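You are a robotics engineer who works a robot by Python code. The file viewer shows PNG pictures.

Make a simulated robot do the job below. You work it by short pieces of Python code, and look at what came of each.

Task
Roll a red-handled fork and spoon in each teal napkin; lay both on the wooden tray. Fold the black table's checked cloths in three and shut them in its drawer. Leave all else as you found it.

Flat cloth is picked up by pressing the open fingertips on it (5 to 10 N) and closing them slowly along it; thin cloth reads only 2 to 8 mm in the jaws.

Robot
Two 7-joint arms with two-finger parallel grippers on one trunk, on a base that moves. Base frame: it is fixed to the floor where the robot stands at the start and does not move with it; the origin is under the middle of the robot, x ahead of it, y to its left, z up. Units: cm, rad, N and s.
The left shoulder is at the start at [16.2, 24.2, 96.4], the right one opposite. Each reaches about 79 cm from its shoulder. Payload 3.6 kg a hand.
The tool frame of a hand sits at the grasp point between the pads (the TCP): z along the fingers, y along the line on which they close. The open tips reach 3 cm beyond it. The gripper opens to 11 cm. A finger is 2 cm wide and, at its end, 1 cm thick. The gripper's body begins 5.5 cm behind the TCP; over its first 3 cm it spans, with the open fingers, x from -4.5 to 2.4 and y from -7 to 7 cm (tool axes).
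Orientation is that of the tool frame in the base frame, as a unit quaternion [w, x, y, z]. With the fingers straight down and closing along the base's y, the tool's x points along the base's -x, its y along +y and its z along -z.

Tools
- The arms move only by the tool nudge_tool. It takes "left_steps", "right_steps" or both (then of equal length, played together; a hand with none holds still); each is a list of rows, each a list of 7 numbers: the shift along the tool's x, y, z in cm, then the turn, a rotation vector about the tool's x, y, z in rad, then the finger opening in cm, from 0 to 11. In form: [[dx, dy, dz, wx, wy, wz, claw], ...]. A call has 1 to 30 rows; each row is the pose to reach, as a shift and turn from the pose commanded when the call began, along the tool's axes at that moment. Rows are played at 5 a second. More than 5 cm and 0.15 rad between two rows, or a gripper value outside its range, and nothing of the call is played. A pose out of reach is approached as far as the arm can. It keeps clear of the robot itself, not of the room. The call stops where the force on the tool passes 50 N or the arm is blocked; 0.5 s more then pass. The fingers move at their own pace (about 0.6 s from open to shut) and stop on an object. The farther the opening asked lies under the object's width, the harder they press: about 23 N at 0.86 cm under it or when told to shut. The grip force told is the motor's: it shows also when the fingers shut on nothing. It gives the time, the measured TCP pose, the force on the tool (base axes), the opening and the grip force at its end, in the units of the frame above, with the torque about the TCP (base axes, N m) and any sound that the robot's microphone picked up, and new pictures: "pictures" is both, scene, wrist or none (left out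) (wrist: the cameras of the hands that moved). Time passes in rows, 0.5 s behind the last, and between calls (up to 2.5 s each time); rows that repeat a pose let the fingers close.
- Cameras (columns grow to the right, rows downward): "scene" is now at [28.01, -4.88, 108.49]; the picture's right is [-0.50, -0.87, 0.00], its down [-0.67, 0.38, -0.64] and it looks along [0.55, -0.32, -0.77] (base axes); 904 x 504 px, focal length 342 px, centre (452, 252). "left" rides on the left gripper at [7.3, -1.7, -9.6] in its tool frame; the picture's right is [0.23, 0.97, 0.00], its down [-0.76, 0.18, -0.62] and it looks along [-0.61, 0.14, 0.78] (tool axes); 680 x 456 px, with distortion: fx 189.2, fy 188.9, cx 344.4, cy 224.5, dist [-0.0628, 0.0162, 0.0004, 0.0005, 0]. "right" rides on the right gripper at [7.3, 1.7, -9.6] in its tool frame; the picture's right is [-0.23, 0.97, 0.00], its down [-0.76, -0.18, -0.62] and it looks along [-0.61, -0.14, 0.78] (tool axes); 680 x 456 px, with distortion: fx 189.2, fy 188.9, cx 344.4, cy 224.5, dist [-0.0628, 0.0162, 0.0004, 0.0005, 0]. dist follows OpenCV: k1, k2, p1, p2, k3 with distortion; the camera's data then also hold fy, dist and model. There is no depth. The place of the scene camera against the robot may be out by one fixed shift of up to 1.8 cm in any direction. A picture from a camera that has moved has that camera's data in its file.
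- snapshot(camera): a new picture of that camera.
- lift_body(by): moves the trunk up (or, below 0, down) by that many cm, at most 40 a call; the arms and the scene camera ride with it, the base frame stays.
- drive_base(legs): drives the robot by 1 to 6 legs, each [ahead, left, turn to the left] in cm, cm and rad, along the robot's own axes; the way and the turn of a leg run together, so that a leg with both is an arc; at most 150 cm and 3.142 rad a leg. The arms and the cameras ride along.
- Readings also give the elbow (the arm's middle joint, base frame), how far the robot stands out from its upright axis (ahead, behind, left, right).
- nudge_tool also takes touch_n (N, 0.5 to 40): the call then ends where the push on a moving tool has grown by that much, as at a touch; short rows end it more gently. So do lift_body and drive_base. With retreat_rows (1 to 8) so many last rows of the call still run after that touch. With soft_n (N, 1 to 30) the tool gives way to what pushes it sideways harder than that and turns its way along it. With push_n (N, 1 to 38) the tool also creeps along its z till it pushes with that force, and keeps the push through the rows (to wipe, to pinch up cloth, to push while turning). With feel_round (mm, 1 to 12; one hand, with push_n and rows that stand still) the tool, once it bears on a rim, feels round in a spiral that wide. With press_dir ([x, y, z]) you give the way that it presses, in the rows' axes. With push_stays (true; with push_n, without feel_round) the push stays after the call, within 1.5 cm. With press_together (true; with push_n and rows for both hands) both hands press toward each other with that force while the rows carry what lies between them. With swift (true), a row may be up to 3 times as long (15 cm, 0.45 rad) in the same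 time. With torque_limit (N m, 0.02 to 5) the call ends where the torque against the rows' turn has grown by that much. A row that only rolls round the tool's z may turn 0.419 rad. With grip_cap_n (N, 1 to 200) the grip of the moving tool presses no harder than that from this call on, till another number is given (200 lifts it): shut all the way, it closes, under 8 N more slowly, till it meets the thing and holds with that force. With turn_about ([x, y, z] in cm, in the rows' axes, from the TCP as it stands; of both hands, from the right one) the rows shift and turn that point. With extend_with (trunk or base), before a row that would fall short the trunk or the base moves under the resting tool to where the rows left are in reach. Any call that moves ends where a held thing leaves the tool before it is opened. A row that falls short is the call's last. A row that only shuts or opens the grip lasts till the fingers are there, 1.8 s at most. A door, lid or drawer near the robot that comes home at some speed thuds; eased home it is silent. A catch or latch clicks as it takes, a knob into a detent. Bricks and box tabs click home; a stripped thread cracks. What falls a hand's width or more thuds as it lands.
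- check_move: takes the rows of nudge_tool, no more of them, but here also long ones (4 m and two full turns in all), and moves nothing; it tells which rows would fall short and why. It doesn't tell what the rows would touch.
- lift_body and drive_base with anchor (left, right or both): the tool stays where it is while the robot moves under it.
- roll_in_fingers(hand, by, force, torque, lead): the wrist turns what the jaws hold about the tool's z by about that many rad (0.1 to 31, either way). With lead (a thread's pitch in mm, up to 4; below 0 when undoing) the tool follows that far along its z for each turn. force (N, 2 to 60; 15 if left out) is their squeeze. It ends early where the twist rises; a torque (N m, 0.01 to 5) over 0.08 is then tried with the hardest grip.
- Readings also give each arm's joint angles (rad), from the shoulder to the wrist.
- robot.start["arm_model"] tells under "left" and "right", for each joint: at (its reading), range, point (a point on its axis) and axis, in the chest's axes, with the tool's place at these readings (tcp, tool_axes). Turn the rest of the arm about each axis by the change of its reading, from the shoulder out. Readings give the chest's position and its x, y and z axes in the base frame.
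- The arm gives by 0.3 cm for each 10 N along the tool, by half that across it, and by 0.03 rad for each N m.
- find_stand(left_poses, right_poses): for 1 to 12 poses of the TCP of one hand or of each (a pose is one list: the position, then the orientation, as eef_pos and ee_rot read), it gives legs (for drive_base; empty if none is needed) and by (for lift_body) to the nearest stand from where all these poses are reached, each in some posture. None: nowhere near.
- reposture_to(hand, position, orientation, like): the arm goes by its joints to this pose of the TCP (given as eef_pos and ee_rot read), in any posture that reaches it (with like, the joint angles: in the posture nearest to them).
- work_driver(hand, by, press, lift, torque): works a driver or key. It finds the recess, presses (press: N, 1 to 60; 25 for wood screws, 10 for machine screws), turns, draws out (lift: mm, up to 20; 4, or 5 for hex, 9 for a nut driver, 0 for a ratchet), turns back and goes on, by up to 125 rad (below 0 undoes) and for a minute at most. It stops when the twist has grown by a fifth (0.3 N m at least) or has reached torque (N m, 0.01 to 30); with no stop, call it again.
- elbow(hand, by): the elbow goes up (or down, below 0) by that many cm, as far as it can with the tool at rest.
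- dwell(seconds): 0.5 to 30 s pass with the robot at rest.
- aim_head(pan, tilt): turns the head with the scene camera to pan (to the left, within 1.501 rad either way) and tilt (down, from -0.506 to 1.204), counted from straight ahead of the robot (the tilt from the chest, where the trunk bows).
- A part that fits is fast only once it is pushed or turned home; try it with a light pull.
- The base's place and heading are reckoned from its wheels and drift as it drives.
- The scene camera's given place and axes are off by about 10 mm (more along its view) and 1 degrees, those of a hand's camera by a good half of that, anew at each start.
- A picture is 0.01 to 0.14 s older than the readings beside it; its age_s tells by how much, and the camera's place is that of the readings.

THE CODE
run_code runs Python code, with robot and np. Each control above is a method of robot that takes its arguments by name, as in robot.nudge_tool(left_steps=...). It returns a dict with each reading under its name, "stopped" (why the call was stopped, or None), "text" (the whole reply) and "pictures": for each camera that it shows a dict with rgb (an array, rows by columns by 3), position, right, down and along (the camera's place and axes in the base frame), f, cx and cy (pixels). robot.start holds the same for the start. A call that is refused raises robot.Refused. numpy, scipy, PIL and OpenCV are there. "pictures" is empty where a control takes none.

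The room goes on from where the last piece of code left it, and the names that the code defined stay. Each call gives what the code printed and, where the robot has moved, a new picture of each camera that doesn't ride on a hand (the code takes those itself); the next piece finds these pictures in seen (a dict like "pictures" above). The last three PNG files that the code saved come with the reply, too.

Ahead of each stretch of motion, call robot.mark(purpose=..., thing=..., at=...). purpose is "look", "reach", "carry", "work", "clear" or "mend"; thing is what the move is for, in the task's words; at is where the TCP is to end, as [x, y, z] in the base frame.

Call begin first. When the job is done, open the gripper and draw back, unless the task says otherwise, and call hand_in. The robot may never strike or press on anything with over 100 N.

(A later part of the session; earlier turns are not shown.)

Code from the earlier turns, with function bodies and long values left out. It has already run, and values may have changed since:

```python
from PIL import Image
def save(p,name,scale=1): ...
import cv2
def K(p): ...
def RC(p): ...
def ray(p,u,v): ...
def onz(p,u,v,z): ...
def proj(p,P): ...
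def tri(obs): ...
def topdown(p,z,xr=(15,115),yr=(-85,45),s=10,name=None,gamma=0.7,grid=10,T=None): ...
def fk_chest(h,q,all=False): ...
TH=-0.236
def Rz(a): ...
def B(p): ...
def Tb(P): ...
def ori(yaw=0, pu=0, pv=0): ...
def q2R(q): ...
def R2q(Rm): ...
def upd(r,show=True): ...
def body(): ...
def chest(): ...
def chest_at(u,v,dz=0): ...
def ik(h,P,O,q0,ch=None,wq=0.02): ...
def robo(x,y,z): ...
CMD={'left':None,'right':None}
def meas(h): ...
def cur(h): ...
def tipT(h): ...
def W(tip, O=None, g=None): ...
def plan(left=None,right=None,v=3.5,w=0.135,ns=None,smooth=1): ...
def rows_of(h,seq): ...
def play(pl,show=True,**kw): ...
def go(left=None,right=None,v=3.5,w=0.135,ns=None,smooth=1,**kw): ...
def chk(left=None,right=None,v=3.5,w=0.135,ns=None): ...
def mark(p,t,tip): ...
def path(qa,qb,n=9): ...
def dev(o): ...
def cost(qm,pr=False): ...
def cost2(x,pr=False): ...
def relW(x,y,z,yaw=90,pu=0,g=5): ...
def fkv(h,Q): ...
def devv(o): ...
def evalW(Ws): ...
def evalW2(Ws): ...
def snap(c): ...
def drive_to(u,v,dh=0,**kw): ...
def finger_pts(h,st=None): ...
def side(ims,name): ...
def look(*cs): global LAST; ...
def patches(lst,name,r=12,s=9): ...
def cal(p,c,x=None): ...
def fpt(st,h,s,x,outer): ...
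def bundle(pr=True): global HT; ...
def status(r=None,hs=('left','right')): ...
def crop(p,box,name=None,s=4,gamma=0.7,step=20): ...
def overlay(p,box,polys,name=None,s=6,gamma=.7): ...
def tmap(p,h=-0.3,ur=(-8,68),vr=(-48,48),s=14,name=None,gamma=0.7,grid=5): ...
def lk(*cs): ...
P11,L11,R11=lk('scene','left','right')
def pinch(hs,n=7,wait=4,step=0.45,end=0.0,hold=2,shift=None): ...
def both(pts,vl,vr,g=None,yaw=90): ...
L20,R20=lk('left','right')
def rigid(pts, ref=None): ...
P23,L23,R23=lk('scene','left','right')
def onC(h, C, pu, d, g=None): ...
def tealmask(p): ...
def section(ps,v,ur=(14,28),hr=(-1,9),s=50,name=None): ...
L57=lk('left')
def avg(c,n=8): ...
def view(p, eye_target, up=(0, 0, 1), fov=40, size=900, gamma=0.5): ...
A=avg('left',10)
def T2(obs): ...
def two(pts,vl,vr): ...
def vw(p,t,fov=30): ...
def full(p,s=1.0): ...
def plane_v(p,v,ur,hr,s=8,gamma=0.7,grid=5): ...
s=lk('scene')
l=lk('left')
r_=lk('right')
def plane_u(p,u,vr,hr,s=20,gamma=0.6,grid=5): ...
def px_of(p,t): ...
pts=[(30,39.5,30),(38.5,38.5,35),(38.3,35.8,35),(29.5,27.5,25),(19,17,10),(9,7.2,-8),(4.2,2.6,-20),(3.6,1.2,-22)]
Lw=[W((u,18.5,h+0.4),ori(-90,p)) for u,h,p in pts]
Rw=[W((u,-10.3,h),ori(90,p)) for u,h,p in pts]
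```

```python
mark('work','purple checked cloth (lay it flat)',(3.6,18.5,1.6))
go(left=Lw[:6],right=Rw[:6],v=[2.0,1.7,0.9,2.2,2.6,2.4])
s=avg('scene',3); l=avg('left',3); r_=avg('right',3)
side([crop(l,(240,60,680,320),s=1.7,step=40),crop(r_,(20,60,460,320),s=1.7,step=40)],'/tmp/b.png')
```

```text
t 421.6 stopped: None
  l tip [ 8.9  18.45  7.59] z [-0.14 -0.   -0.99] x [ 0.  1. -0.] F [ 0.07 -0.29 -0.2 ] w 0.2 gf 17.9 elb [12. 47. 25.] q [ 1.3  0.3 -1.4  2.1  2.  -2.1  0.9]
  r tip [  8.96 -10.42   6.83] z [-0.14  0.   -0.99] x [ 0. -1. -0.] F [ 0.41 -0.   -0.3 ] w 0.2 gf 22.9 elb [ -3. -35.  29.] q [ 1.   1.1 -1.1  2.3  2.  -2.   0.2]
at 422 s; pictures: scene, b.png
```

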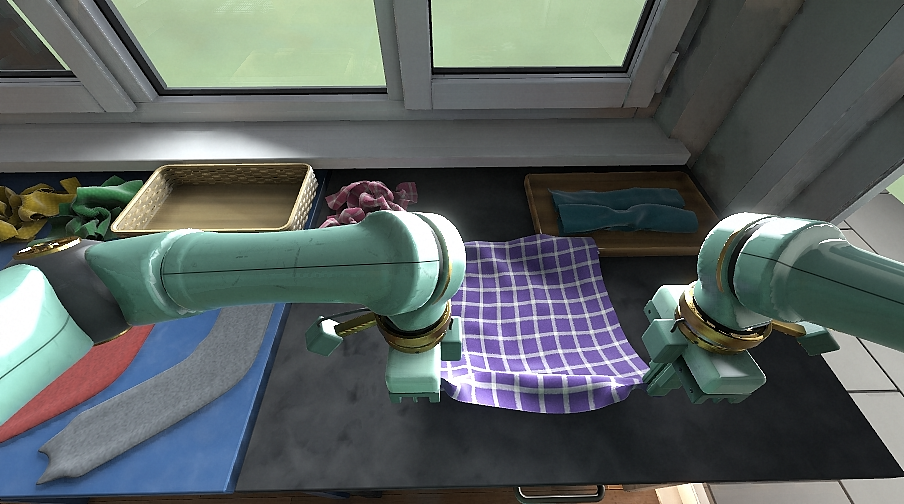

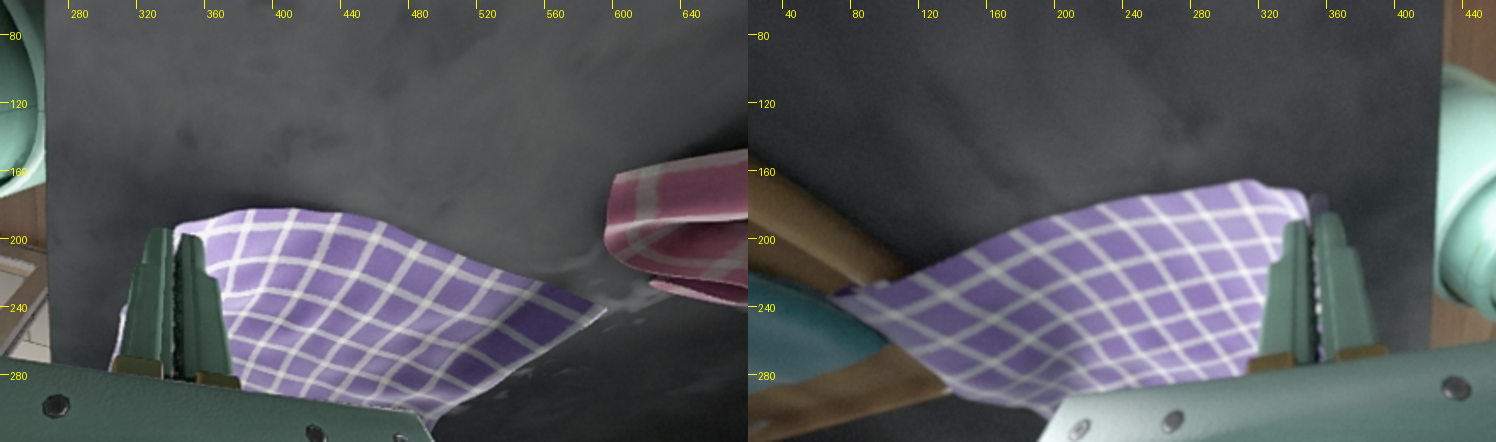

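```python
pts=[(5.2,4.2,-18,None),(3.9,2.6,-22,None),(3.8,1.4,-22,None),(3.8,1.7,-20,2.6),(5.5,5,-14,3.6)]
go(left=[W((u,18.5,h+0.4),ori(-90,p),g) for u,h,p,g in pts],right=[W((u,-10.3,h),ori(90,p),g) for u,h,p,g in pts],v=[1.8,1.2,1,1,2],ns=[0,0,0,2,0],show=False)
mark('reach','purple checked cloth (third line)',(24,17.5,0.4))
go(left=[W((15,18.3,6),ori(-90,-5),4.2),W((24.3,17.8,5),ori(-90,0),4.2)],right=[W((15,-10.3,5.6),ori(90,-5),4.2),W((24.3,-10.3,4.6),ori(90,0),4.2)],v=3.2)
s=avg('scene',4); l=avg('left',4); r_=avg('right',4)
tmap(s,0.1,(-2,44),(-18,26),s=22,name='/tmp/a.png',grid=2)
side([tmap(l,0.4,(14,42),(6,24),s=28,grid=2),tmap(r_,-0.1,(14,42),(-16,2),s=28,grid=2)],'/tmp/b.png')
```

```text
t 425.9 stopped: None
  l tip [24.21 17.81  4.96] z [-0.01  0.   -1.  ] x [0.01 1.   0.  ] F [ 0.58 -0.27  1.1 ] w 4.33 gf 0.0 elb [12. 44. 25.] q [ 1.2  0.2 -1.3  1.6  1.8 -2.1  0.4]
  r tip [ 24.23 -10.36   4.2 ] z [-0.01  0.   -1.  ] x [ 0. -1. -0.] F [ 0.61  0.04 -0.1 ] w 4.3 gf 0.1 elb [  3. -30.  25.] q [ 1.1  0.8 -1.   1.8  1.8 -2.  -0.1]
at 426 s; pictures: scene, a.png, b.png
```

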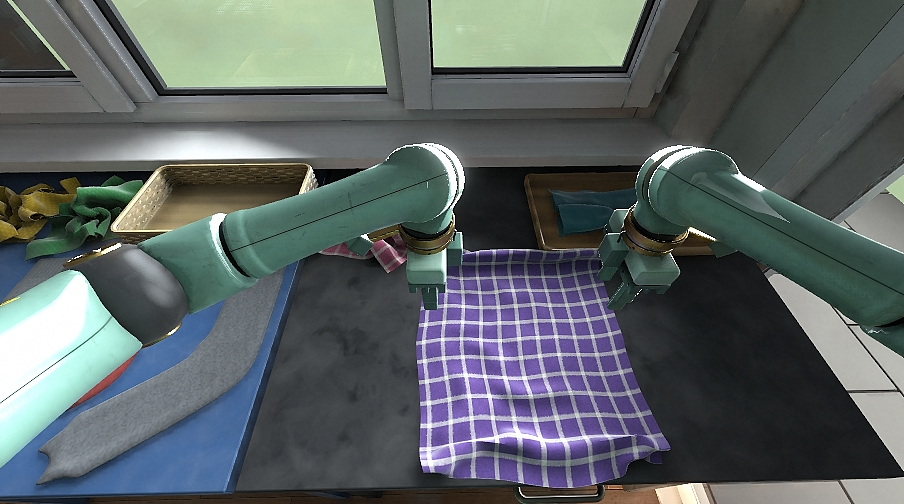

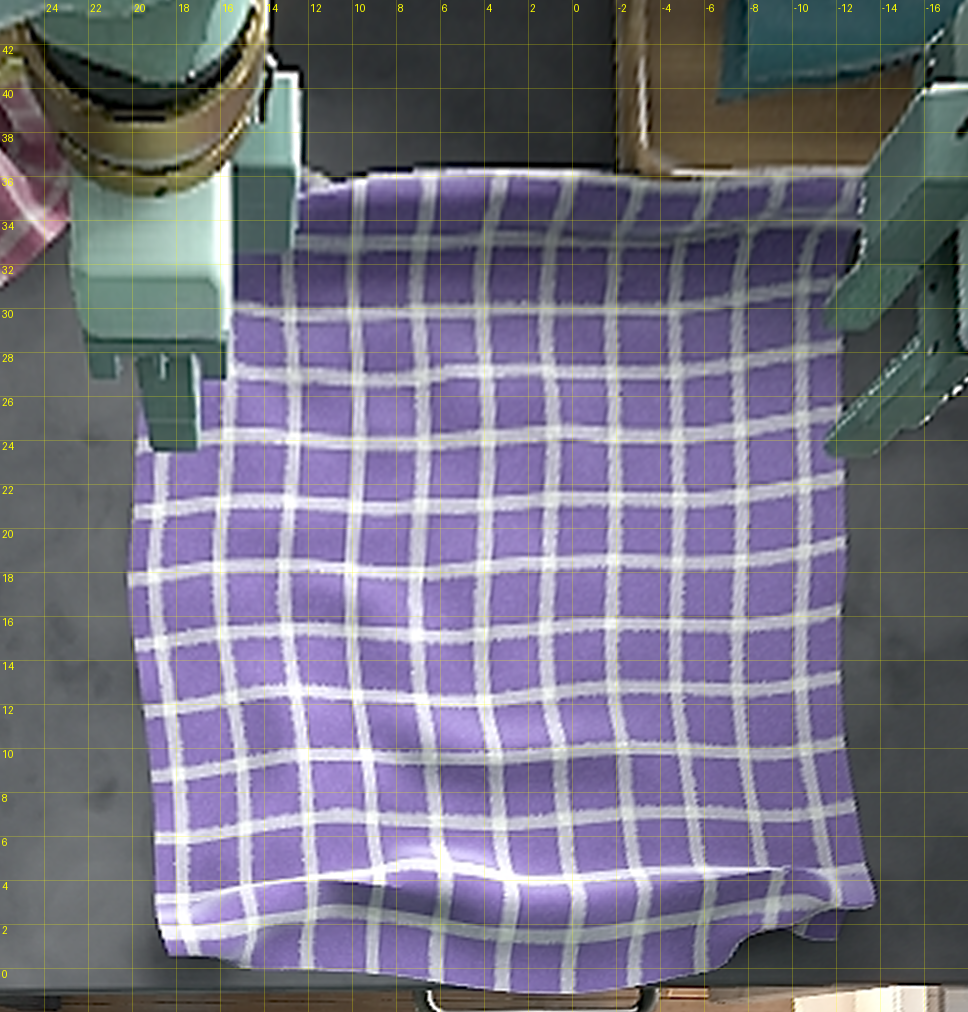

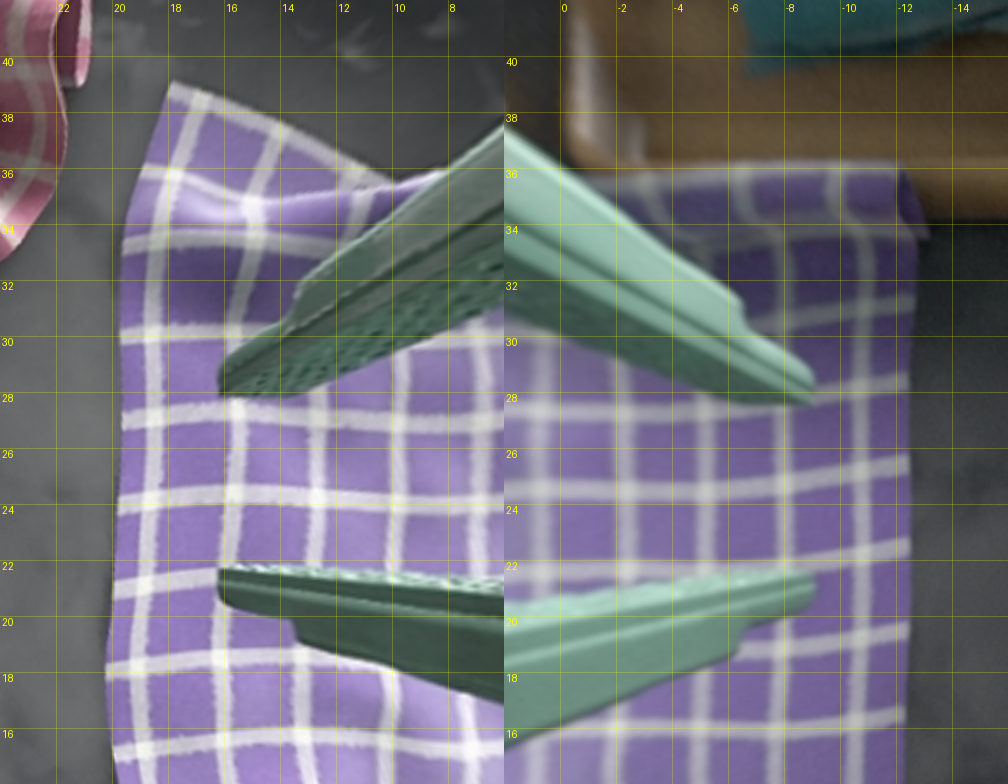

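```python
go(left=[W((25.6,18.2,2.5)),W((25.6,18.2,0.85))],right=[W((26.45,-10.8,2.2)),W((26.45,-10.8,0.35))],v=[1.6,1.0],show=False)
pinch(['left','right'],wait=3,step=0.42,n=8.5)
s=avg('scene',3); l=avg('left',3); r_=avg('right',3)
side([crop(l,(260,120,440,280),s=3.8,step=20),crop(r_,(260,120,440,280),s=3.8,step=20)],'/tmp/b.png')
tmap(s,0.1,(-2,44),(-18,26),s=18,name='/tmp/a.png',grid=2)
```

```text
t 437.4 stopped: None
  l tip [25.54 18.14  0.36] z [-0.   -0.01 -1.  ] x [ 0.    1.   -0.01] F [-0.72  0.86  9.8 ] w 0.2 gf 23.6 elb [11. 43. 22.] q [ 1.2  0.2 -1.2  1.4  1.6 -2.   0.2]
  r tip [ 26.4  -10.74  -0.13] z [ 0.  0. -1.] x [ 0. -1. -0.] F [1.32 1.35 8.5 ] w 0.53 gf 3.6 elb [  3. -28.  23.] q [ 1.   0.7 -1.   1.6  1.6 -1.9 -0.3]
  extra {'left_mean force': [0.51, -0.09, 8.22], 'right_mean force': [0.63, 0.08, 8.43]}
at 437 s; pictures: scene, b.png, a.png
```

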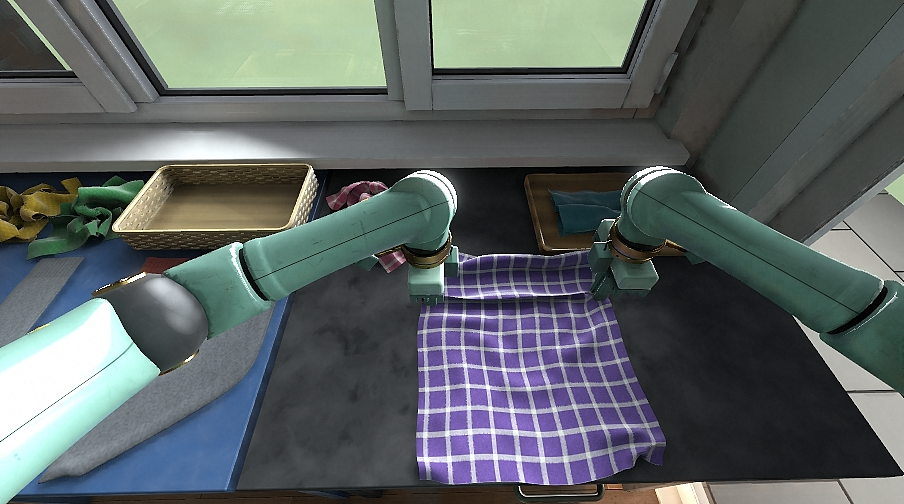

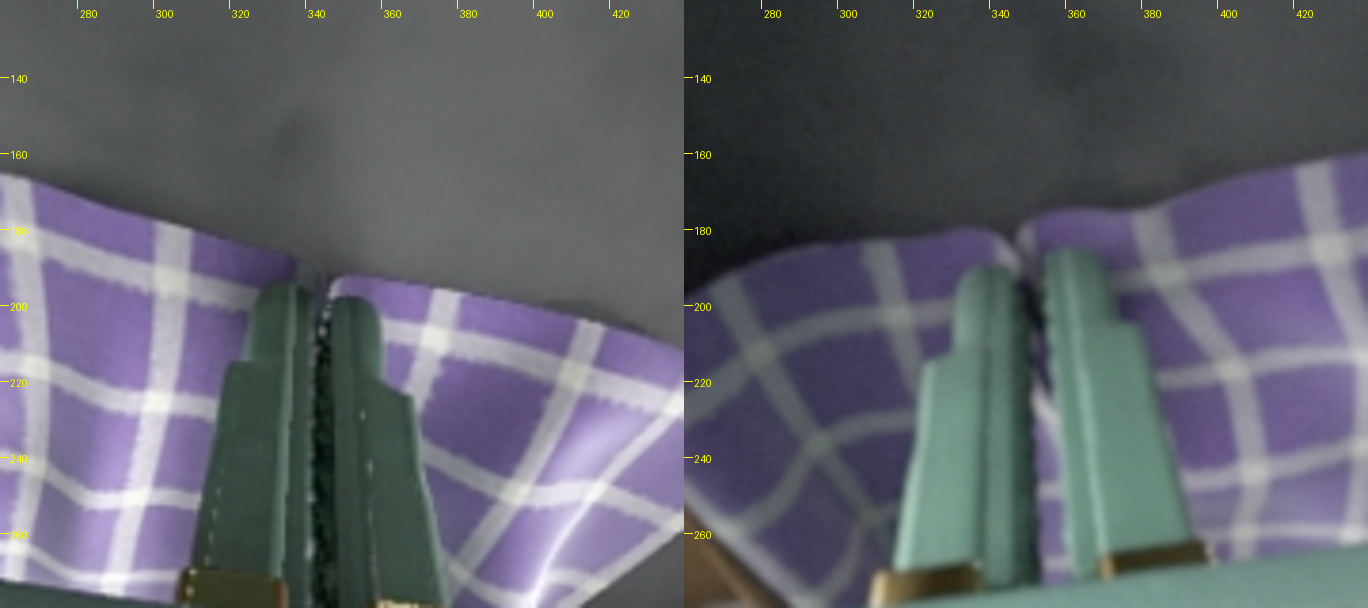

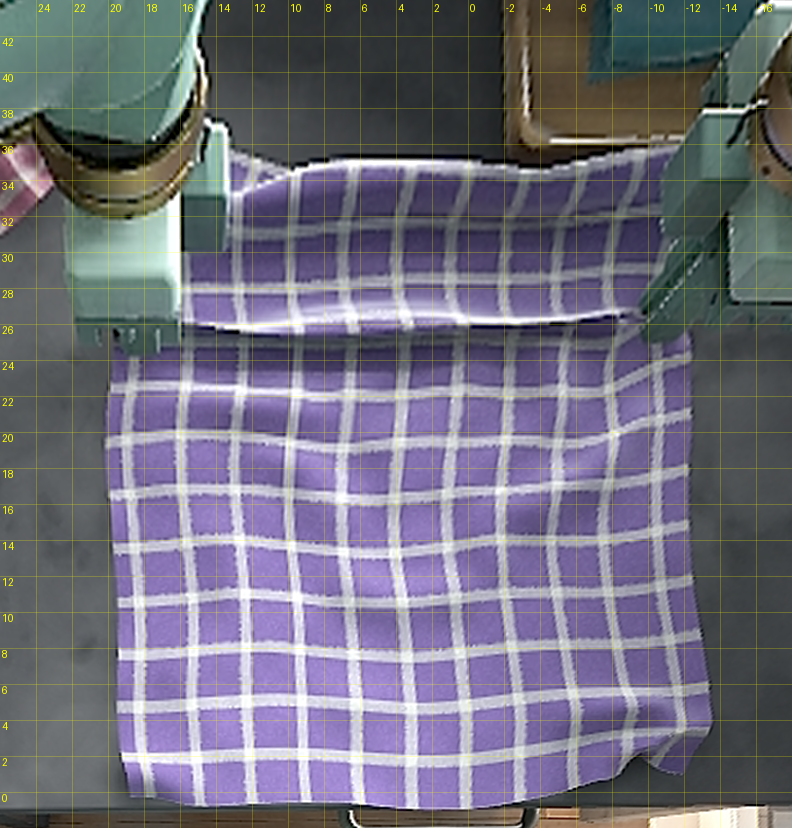

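```python
CMD['left']=CMD['right']=None
mark('work','purple checked cloth (fold it in three)',(17,18.3,27.5))
go(left=[W((25.5,18.2,1.2))],right=[W((26.4,-10.8,0.8))],v=0.5,ns=[3],show=False)
go(left=[W((24,18.3,8),ori(-90,3)),W((20,18.3,19),ori(-90,10)),W((17,18.3,27.8),ori(-90,15))],right=[W((24.5,-10.8,7.6),ori(90,3)),W((20,-10.8,18.8),ori(90,10)),W((17,-10.8,27.8),ori(90,15))],v=[2,2.6,1.8])
s=lk('scene'); l=lk('left'); r_=lk('right')
plane_u(s,17,(-17,25),(-3,33),s=24).save('/tmp/a.png')
side([crop(l,(240,60,420,300),s=3.5,step=20),crop(r_,(280,50,460,290),s=3.5,step=20)],'/tmp/b.png')
```

```text
t 442.1 stopped: None
  l tip [16.93 18.18 27.44] z [ 0.26  0.01 -0.97] x [-0.  1.  0.] F [ 0.39 -0.32  0.2 ] w 0.2 gf 23.1 elb [15. 46. 43.] q [ 1.9  0.3 -1.4  2.1  2.3 -2.3  1. ]
  r tip [ 17.18 -10.84  27.45] z [ 0.25 -0.   -0.97] x [ 0. -1.  0.] F [ 0.49  0.53 -0.5 ] w 0.17 gf 22.8 elb [  0. -36.  39.] q [ 1.6  1.1 -1.   2.4  2.4 -2.3  0.4]
at 442 s; pictures: scene, a.png, b.png
```

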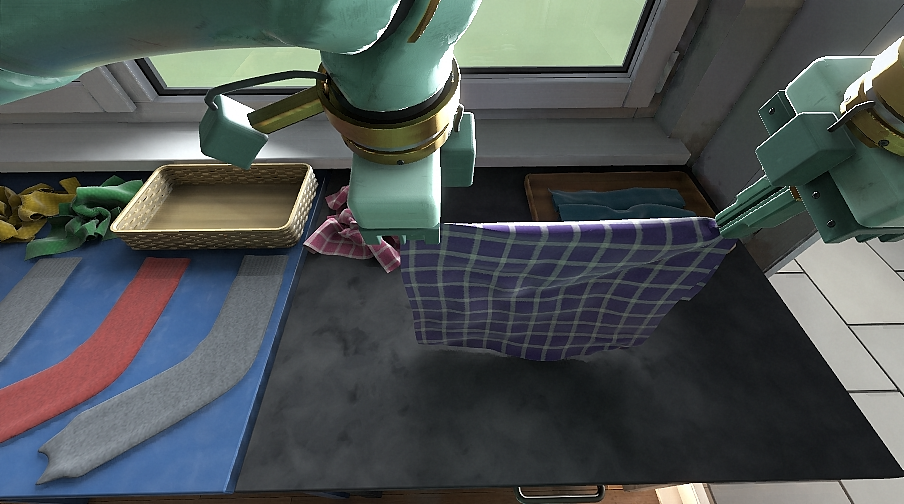

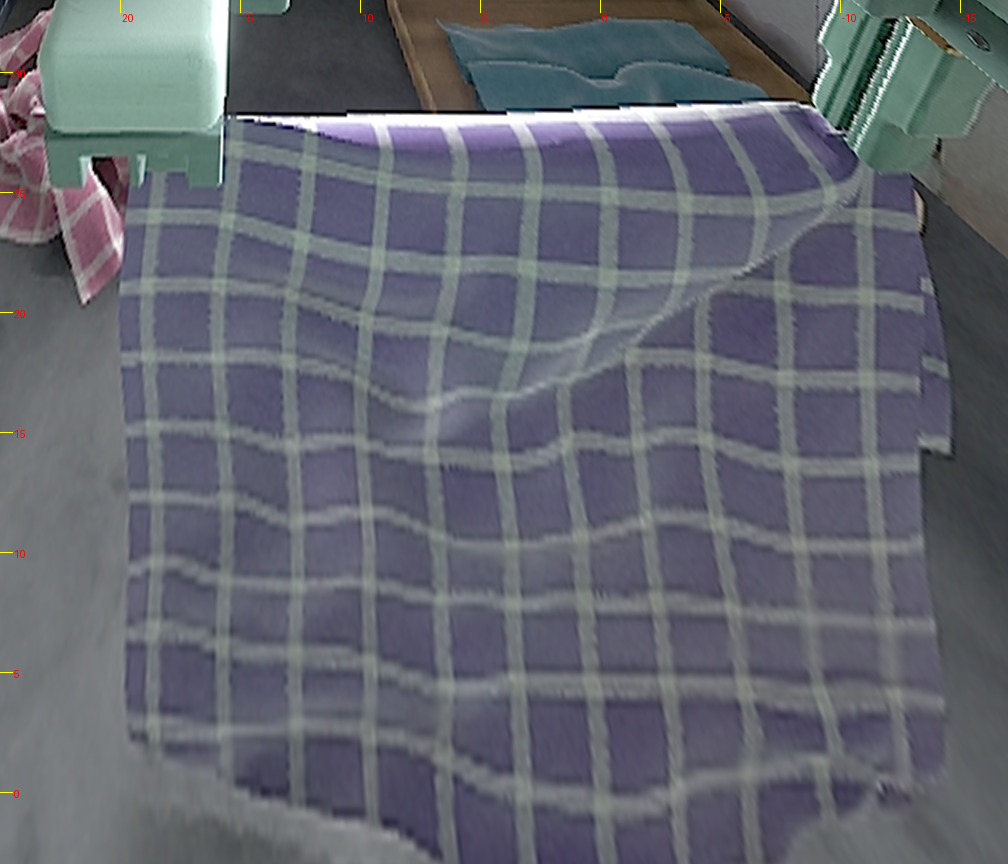

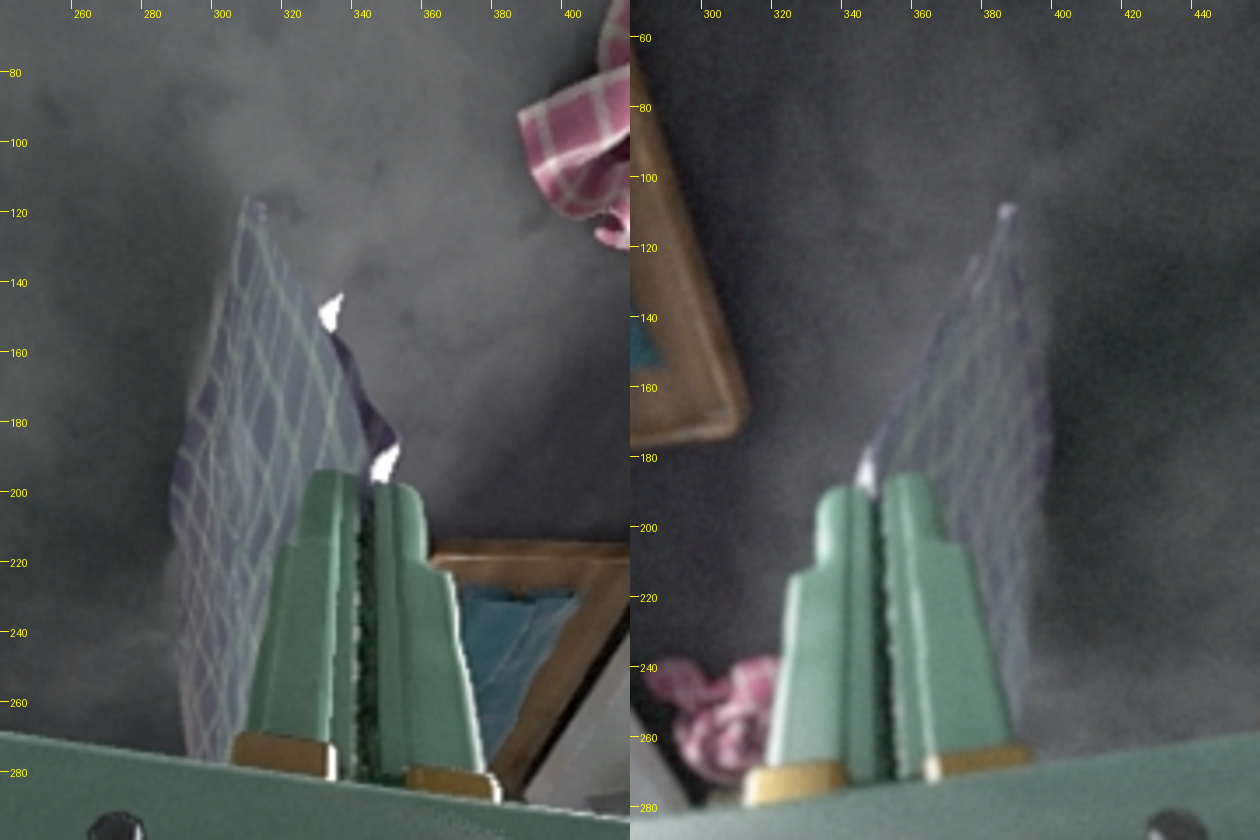

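```python
pts=[(18.3,29,15),(17.6,26.2,14),(10,19,3),(3.0,12.4,-10)]
Lw=[W((u,18.3,h+0.3),ori(-90,p)) for u,h,p in pts]; Rw=[W((u,-10.8,h-0.1),ori(90,p)) for u,h,p in pts]
chk(Lw,Rw)
```

```text
8 rows: right hand would fall short: row 7, 8 (row 7: joint 4 at its end (1 is at the shoulder); short by 3.2 cm and 0.07 rad; the last pose is in reach with the trunk moved by 5.0 cm; with extend_with the robot looks for a place from which the rows are in reach)
at 443 s; pictures: scene
```

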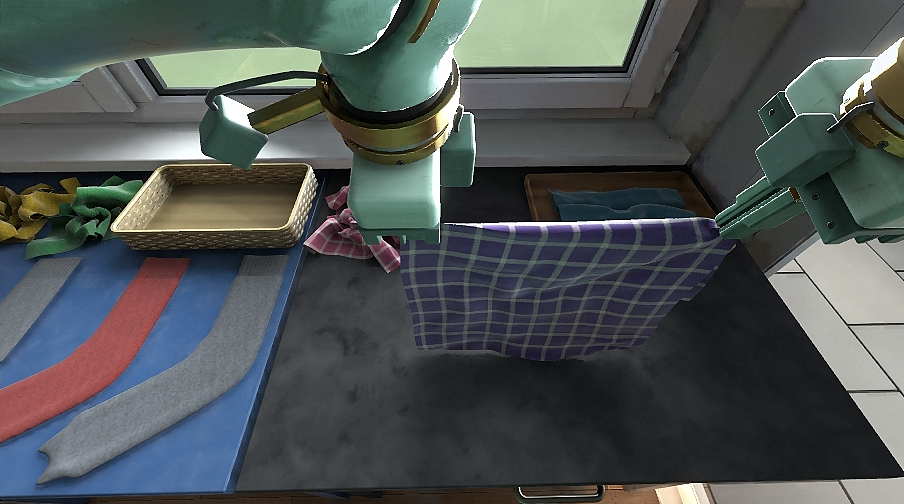

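```python
for pts in [[(18.3,29,12),(17.6,26.2,7),(10,19,-12),(3.0,12.4,-27)],[(19.3,29,12),(18.6,26.2,7),(11,19,-10),(4.0,12.4,-25)]]:
    Lw=[W((u,18.3,h+0.3),ori(-90,p)) for u,h,p in pts]; Rw=[W((u,-10.8,h-0.1),ori(90,p)) for u,h,p in pts]
    chk(Lw,Rw)
```

```text
8 rows: every row is in reach
8 rows: every row is in reach
at 443 s; pictures: scene
```

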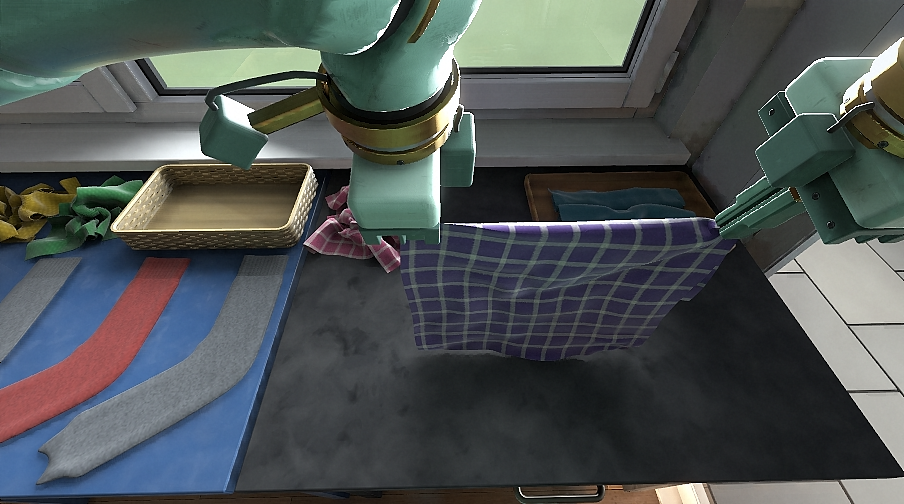

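```python
pts=[(18.3,29,12),(17.6,26.2,7),(10,19,-12),(3.0,12.6,-27)]
Lw=[W((u,18.3,h+0.3),ori(-90,p)) for u,h,p in pts]; Rw=[W((u,-10.8,h-0.1),ori(90,p)) for u,h,p in pts]
go(left=Lw,right=Rw,v=[1,1,1.8,1.6])
s=avg('scene',2); l=avg('left',2); r_=avg('right',2)
side([crop(l,(240,60,560,320),s=2.3,step=20),crop(r_,(140,50,460,310),s=2.3,step=20)],'/tmp/b.png')
tmap(s,0.1,(-4,24),(-18,26),s=22,name='/tmp/a.png',grid=2)
```

```text
t 447.4 stopped: None
  l tip [ 2.89 18.23 12.5 ] z [-0.45  0.01 -0.89] x [-0.    1.    0.01] F [ 0.26 -0.66  0.3 ] w 0.2 gf 22.6 elb [13. 47. 28.] q [ 1.4  0.3 -1.4  2.   2.4 -2.1  0.9]
  r tip [  3.05 -10.83  12.16] z [-0.46  0.   -0.89] x [-0. -1. -0.] F [-0.14  0.58 -0.5 ] w 0.17 gf 23.6 elb [ -2. -36.  33.] q [ 1.3  1.1 -1.3  2.3  2.5 -2.2  0.4]
at 448 s; pictures: scene, b.png, a.png
```

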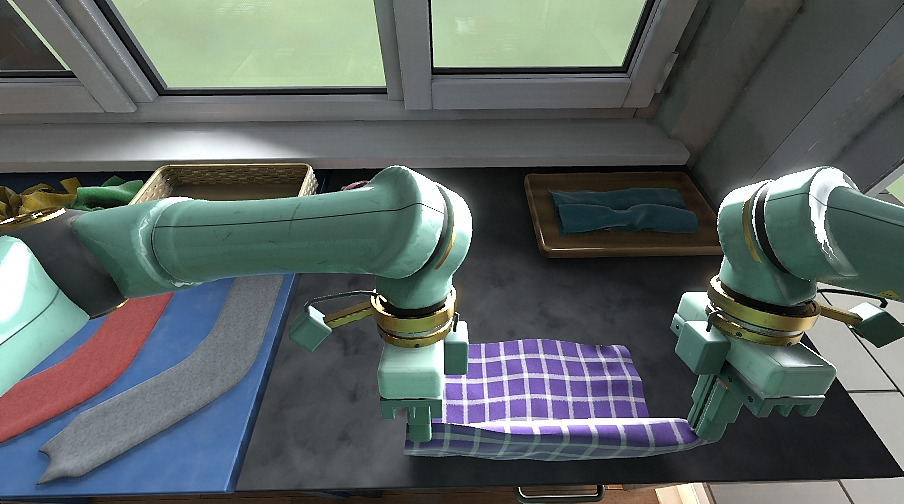

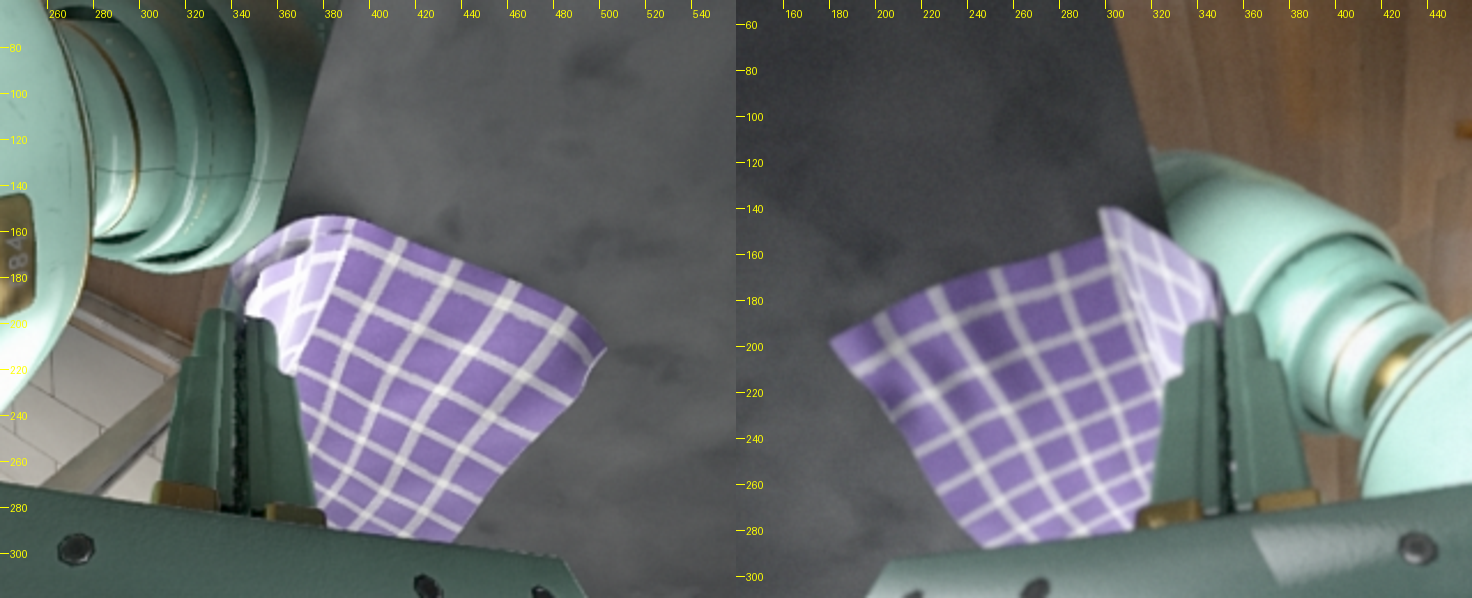

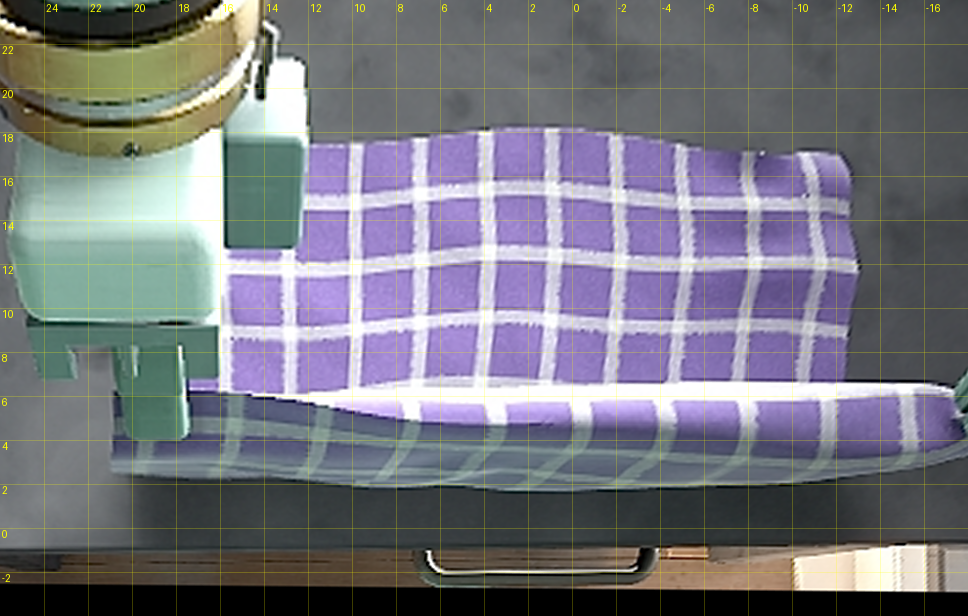

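```python
pts=[(4.8,11.8,-26),(9,7.6,-25),(13,3.6,-25),(15.3,1.3,-25)]
Lw=[W((u,18.3,h+0.5),ori(-90,p)) for u,h,p in pts]; Rw=[W((u,-10.8,h),ori(90,p)) for u,h,p in pts]
mark('work','purple checked cloth (fold it in three)',(15.3,18.3,1.6))
go(left=Lw,right=Rw,v=[1.0,1.4,1.4,1.0])
s=avg('scene',3); l=avg('left',3); r_=avg('right',3)
side([crop(l,(120,60,440,320),s=2.3,step=20),crop(r_,(260,50,580,310),s=2.3,step=20)],'/tmp/b.png')
tmap(s,0.3,(-4,24),(-18,26),s=22,name='/tmp/a.png',grid=2)
```

```text
t 451.4 stopped: None
  l tip [15.27 18.3   1.41] z [-0.42  0.   -0.91] x [-0.  1.  0.] F [ 0.12 -0.49  0.1 ] w 0.2 gf 23.4 elb [11. 44. 23.] q [ 1.2  0.2 -1.3  1.5  2.1 -2.2  0.4]
  r tip [ 15.22 -10.86   0.93] z [-0.43  0.   -0.9 ] x [ 0. -1. -0.] F [-0.55  0.59 -0.1 ] w 0.17 gf 23.4 elb [  3. -30.  26.] q [ 1.1  0.8 -1.2  1.7  2.2 -2.2  0. ]
at 451 s; pictures: scene, b.png, a.png
```

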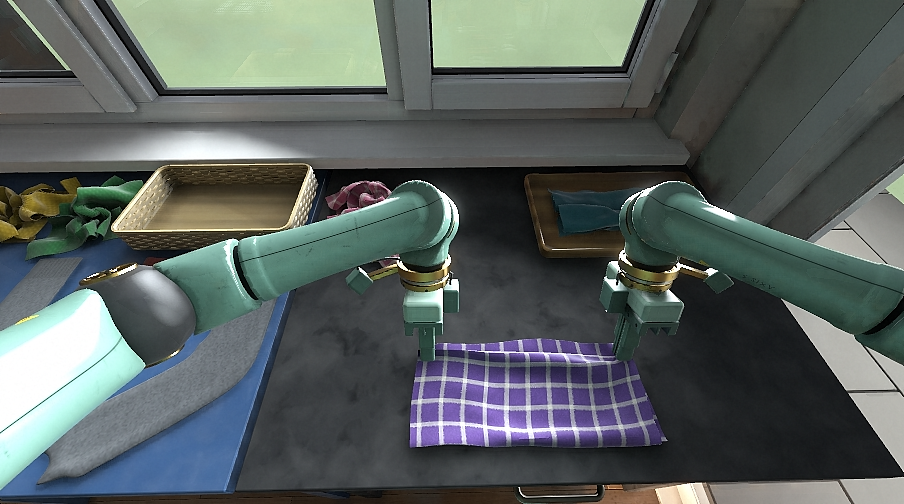

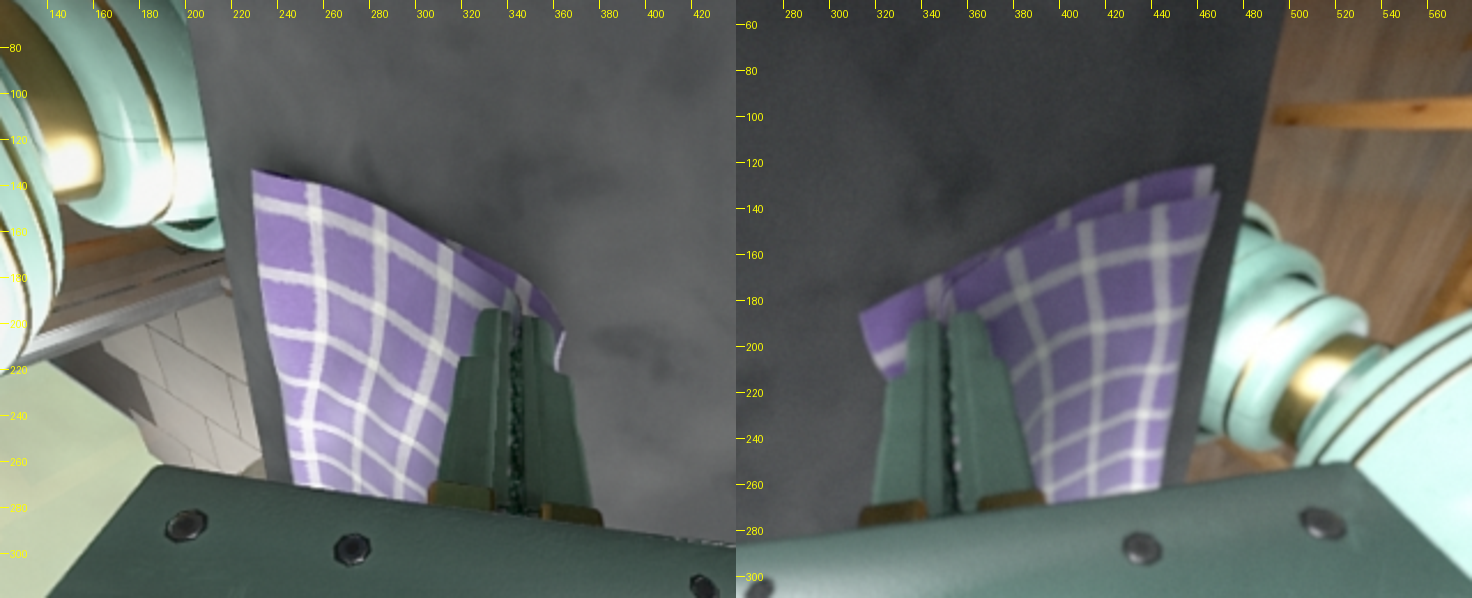

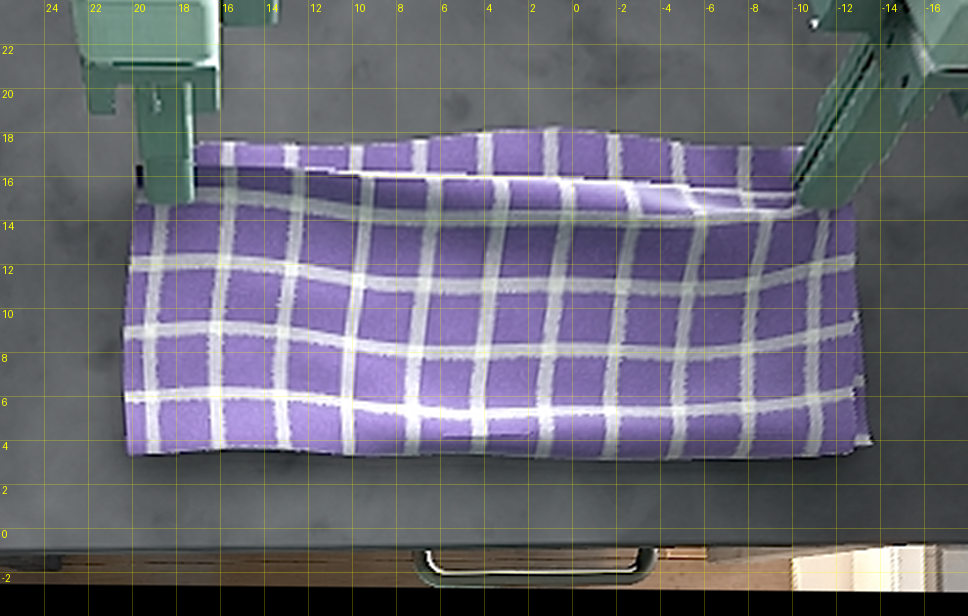

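```python
pts=[(15.9,1.15,-28,None),(16.2,1.3,-24,1.8),(18.2,0.95,-10,2.0),(20.5,1.1,-4,2.4),(22.5,5,0,3.4)]
go(left=[W((u,18.3,h+0.5),ori(-90,p),g) for u,h,p,g in pts],right=[W((u,-10.8,h),ori(90,p),g) for u,h,p,g in pts],v=[0.6,1,1,1.2,2.2],ns=[0,2,0,0,0],show=False)
mark('reach','pink checked cloth (near corners)',(33,24,3))
go(left=[W((27,31,9),ori(-90,5),3.6),W((31,39,9),ori(-90,8),3.8)],right=[W((24,4,9),ori(90,5),3.6),W((27,19,9),ori(90,8),3.8)],v=3.6)
s=avg('scene',4); l=avg('left',6); r_=avg('right',6)
side([crop(l,(280,60,560,320),s=2.7,step=20),crop(r_,(140,50,420,310),s=2.7,step=20)],'/tmp/b.png')
tmap(s,0.3,(-4,24),(-18,26),s=22,name='/tmp/a.png',grid=2)
```

```text
t 457.1 stopped: None
  l tip [30.92 39.05  8.74] z [ 0.14  0.   -0.99] x [-0.  1.  0.] F [ 0.27  0.17 -0.2 ] w 3.65 gf 0.1 elb [ 7. 58. 27.] q [ 1.2  0.7 -1.   1.7  1.7 -2.  -0.1]
  r tip [26.99 19.02  8.46] z [ 0.13 -0.   -0.99] x [-0. -1.  0.] F [ 0.29  0.07 -0.6 ] w 3.7 gf 0.1 elb [13. -7. 26.] q [ 1.3  0.1 -1.3  1.4  1.7 -2.1  0.4]
at 457 s; pictures: scene, b.png, a.png
```

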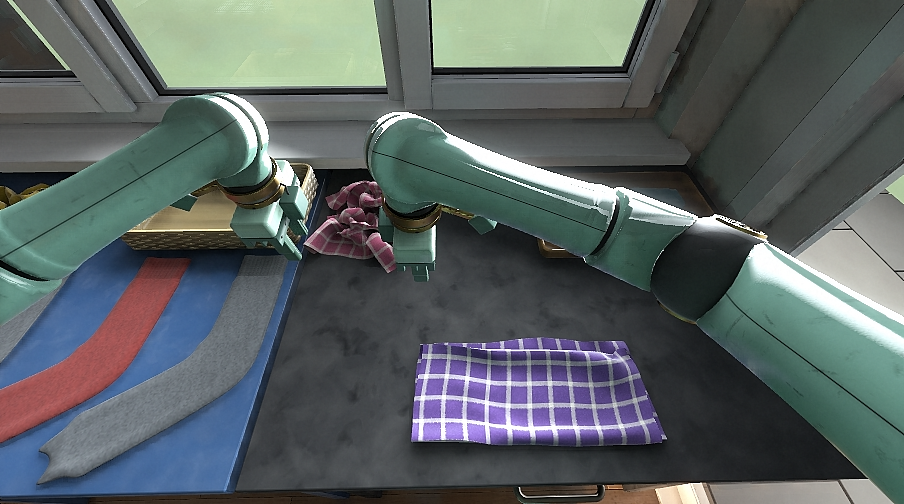

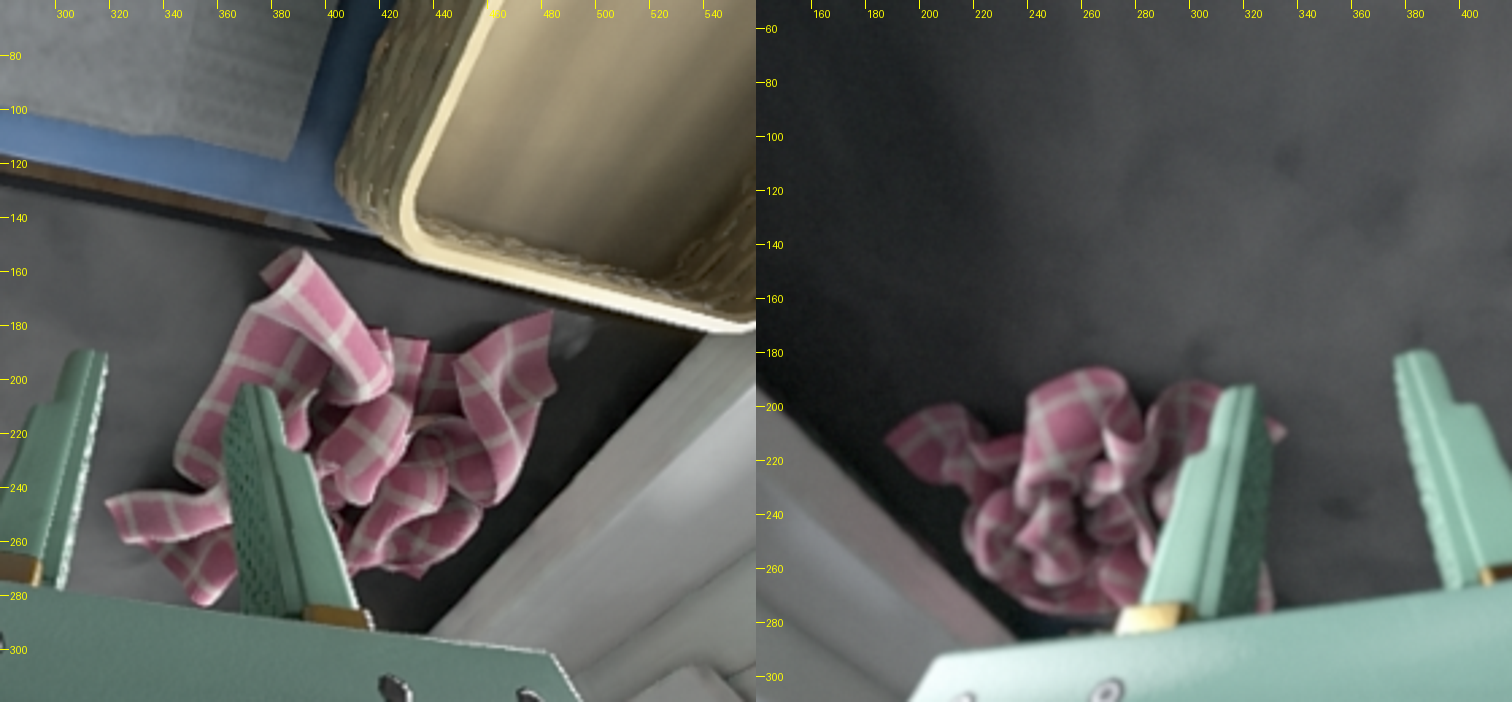

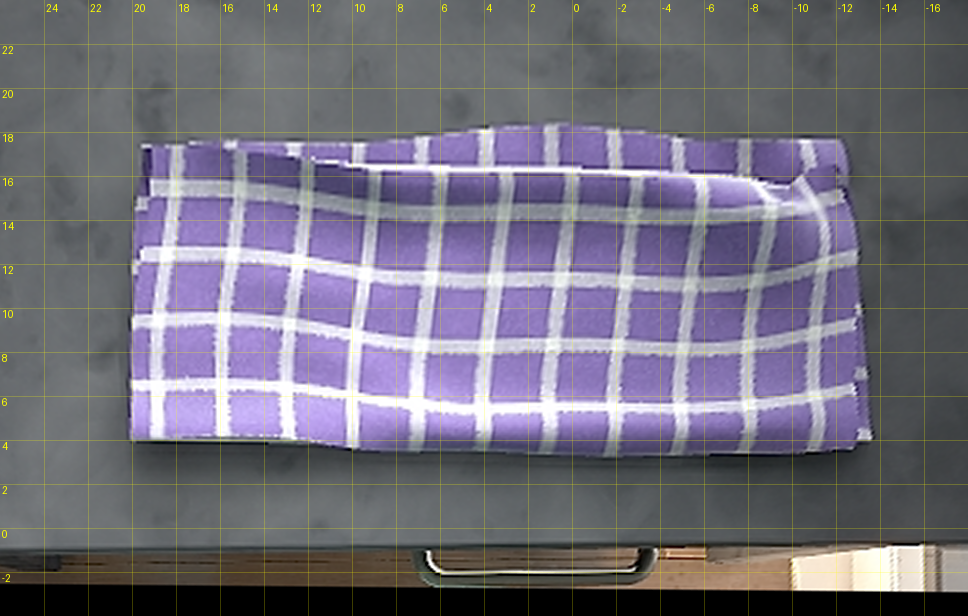

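```python
crop(l,(310,140,440,290),'/tmp/a.png',s=7.5,step=10,gamma=0.7)
crop(s,(298,205,405,280),'/tmp/b.png',s=10,step=10,gamma=0.6)
ims=[view(p,(35,39,1),fov=fv,size=480,gamma=0.65) for p,fv in [(L11,45),(L23,45),(L20,35),(L57,45),(A,45),(R23,30)]]
a=side(ims[:3],'/tmp/t1.png'); b=side(ims[3:],'/tmp/t2.png'); o=Image.new('RGB',(a.width,960)); o.paste(a,(0,0)); o.paste(b,(0,480)); o.save('/tmp/c.png')
import os; os.remove('/tmp/t1.png'); os.remove('/tmp/t2.png')
```

```text
at 457 s; pictures: a.png, b.png, c.png
```

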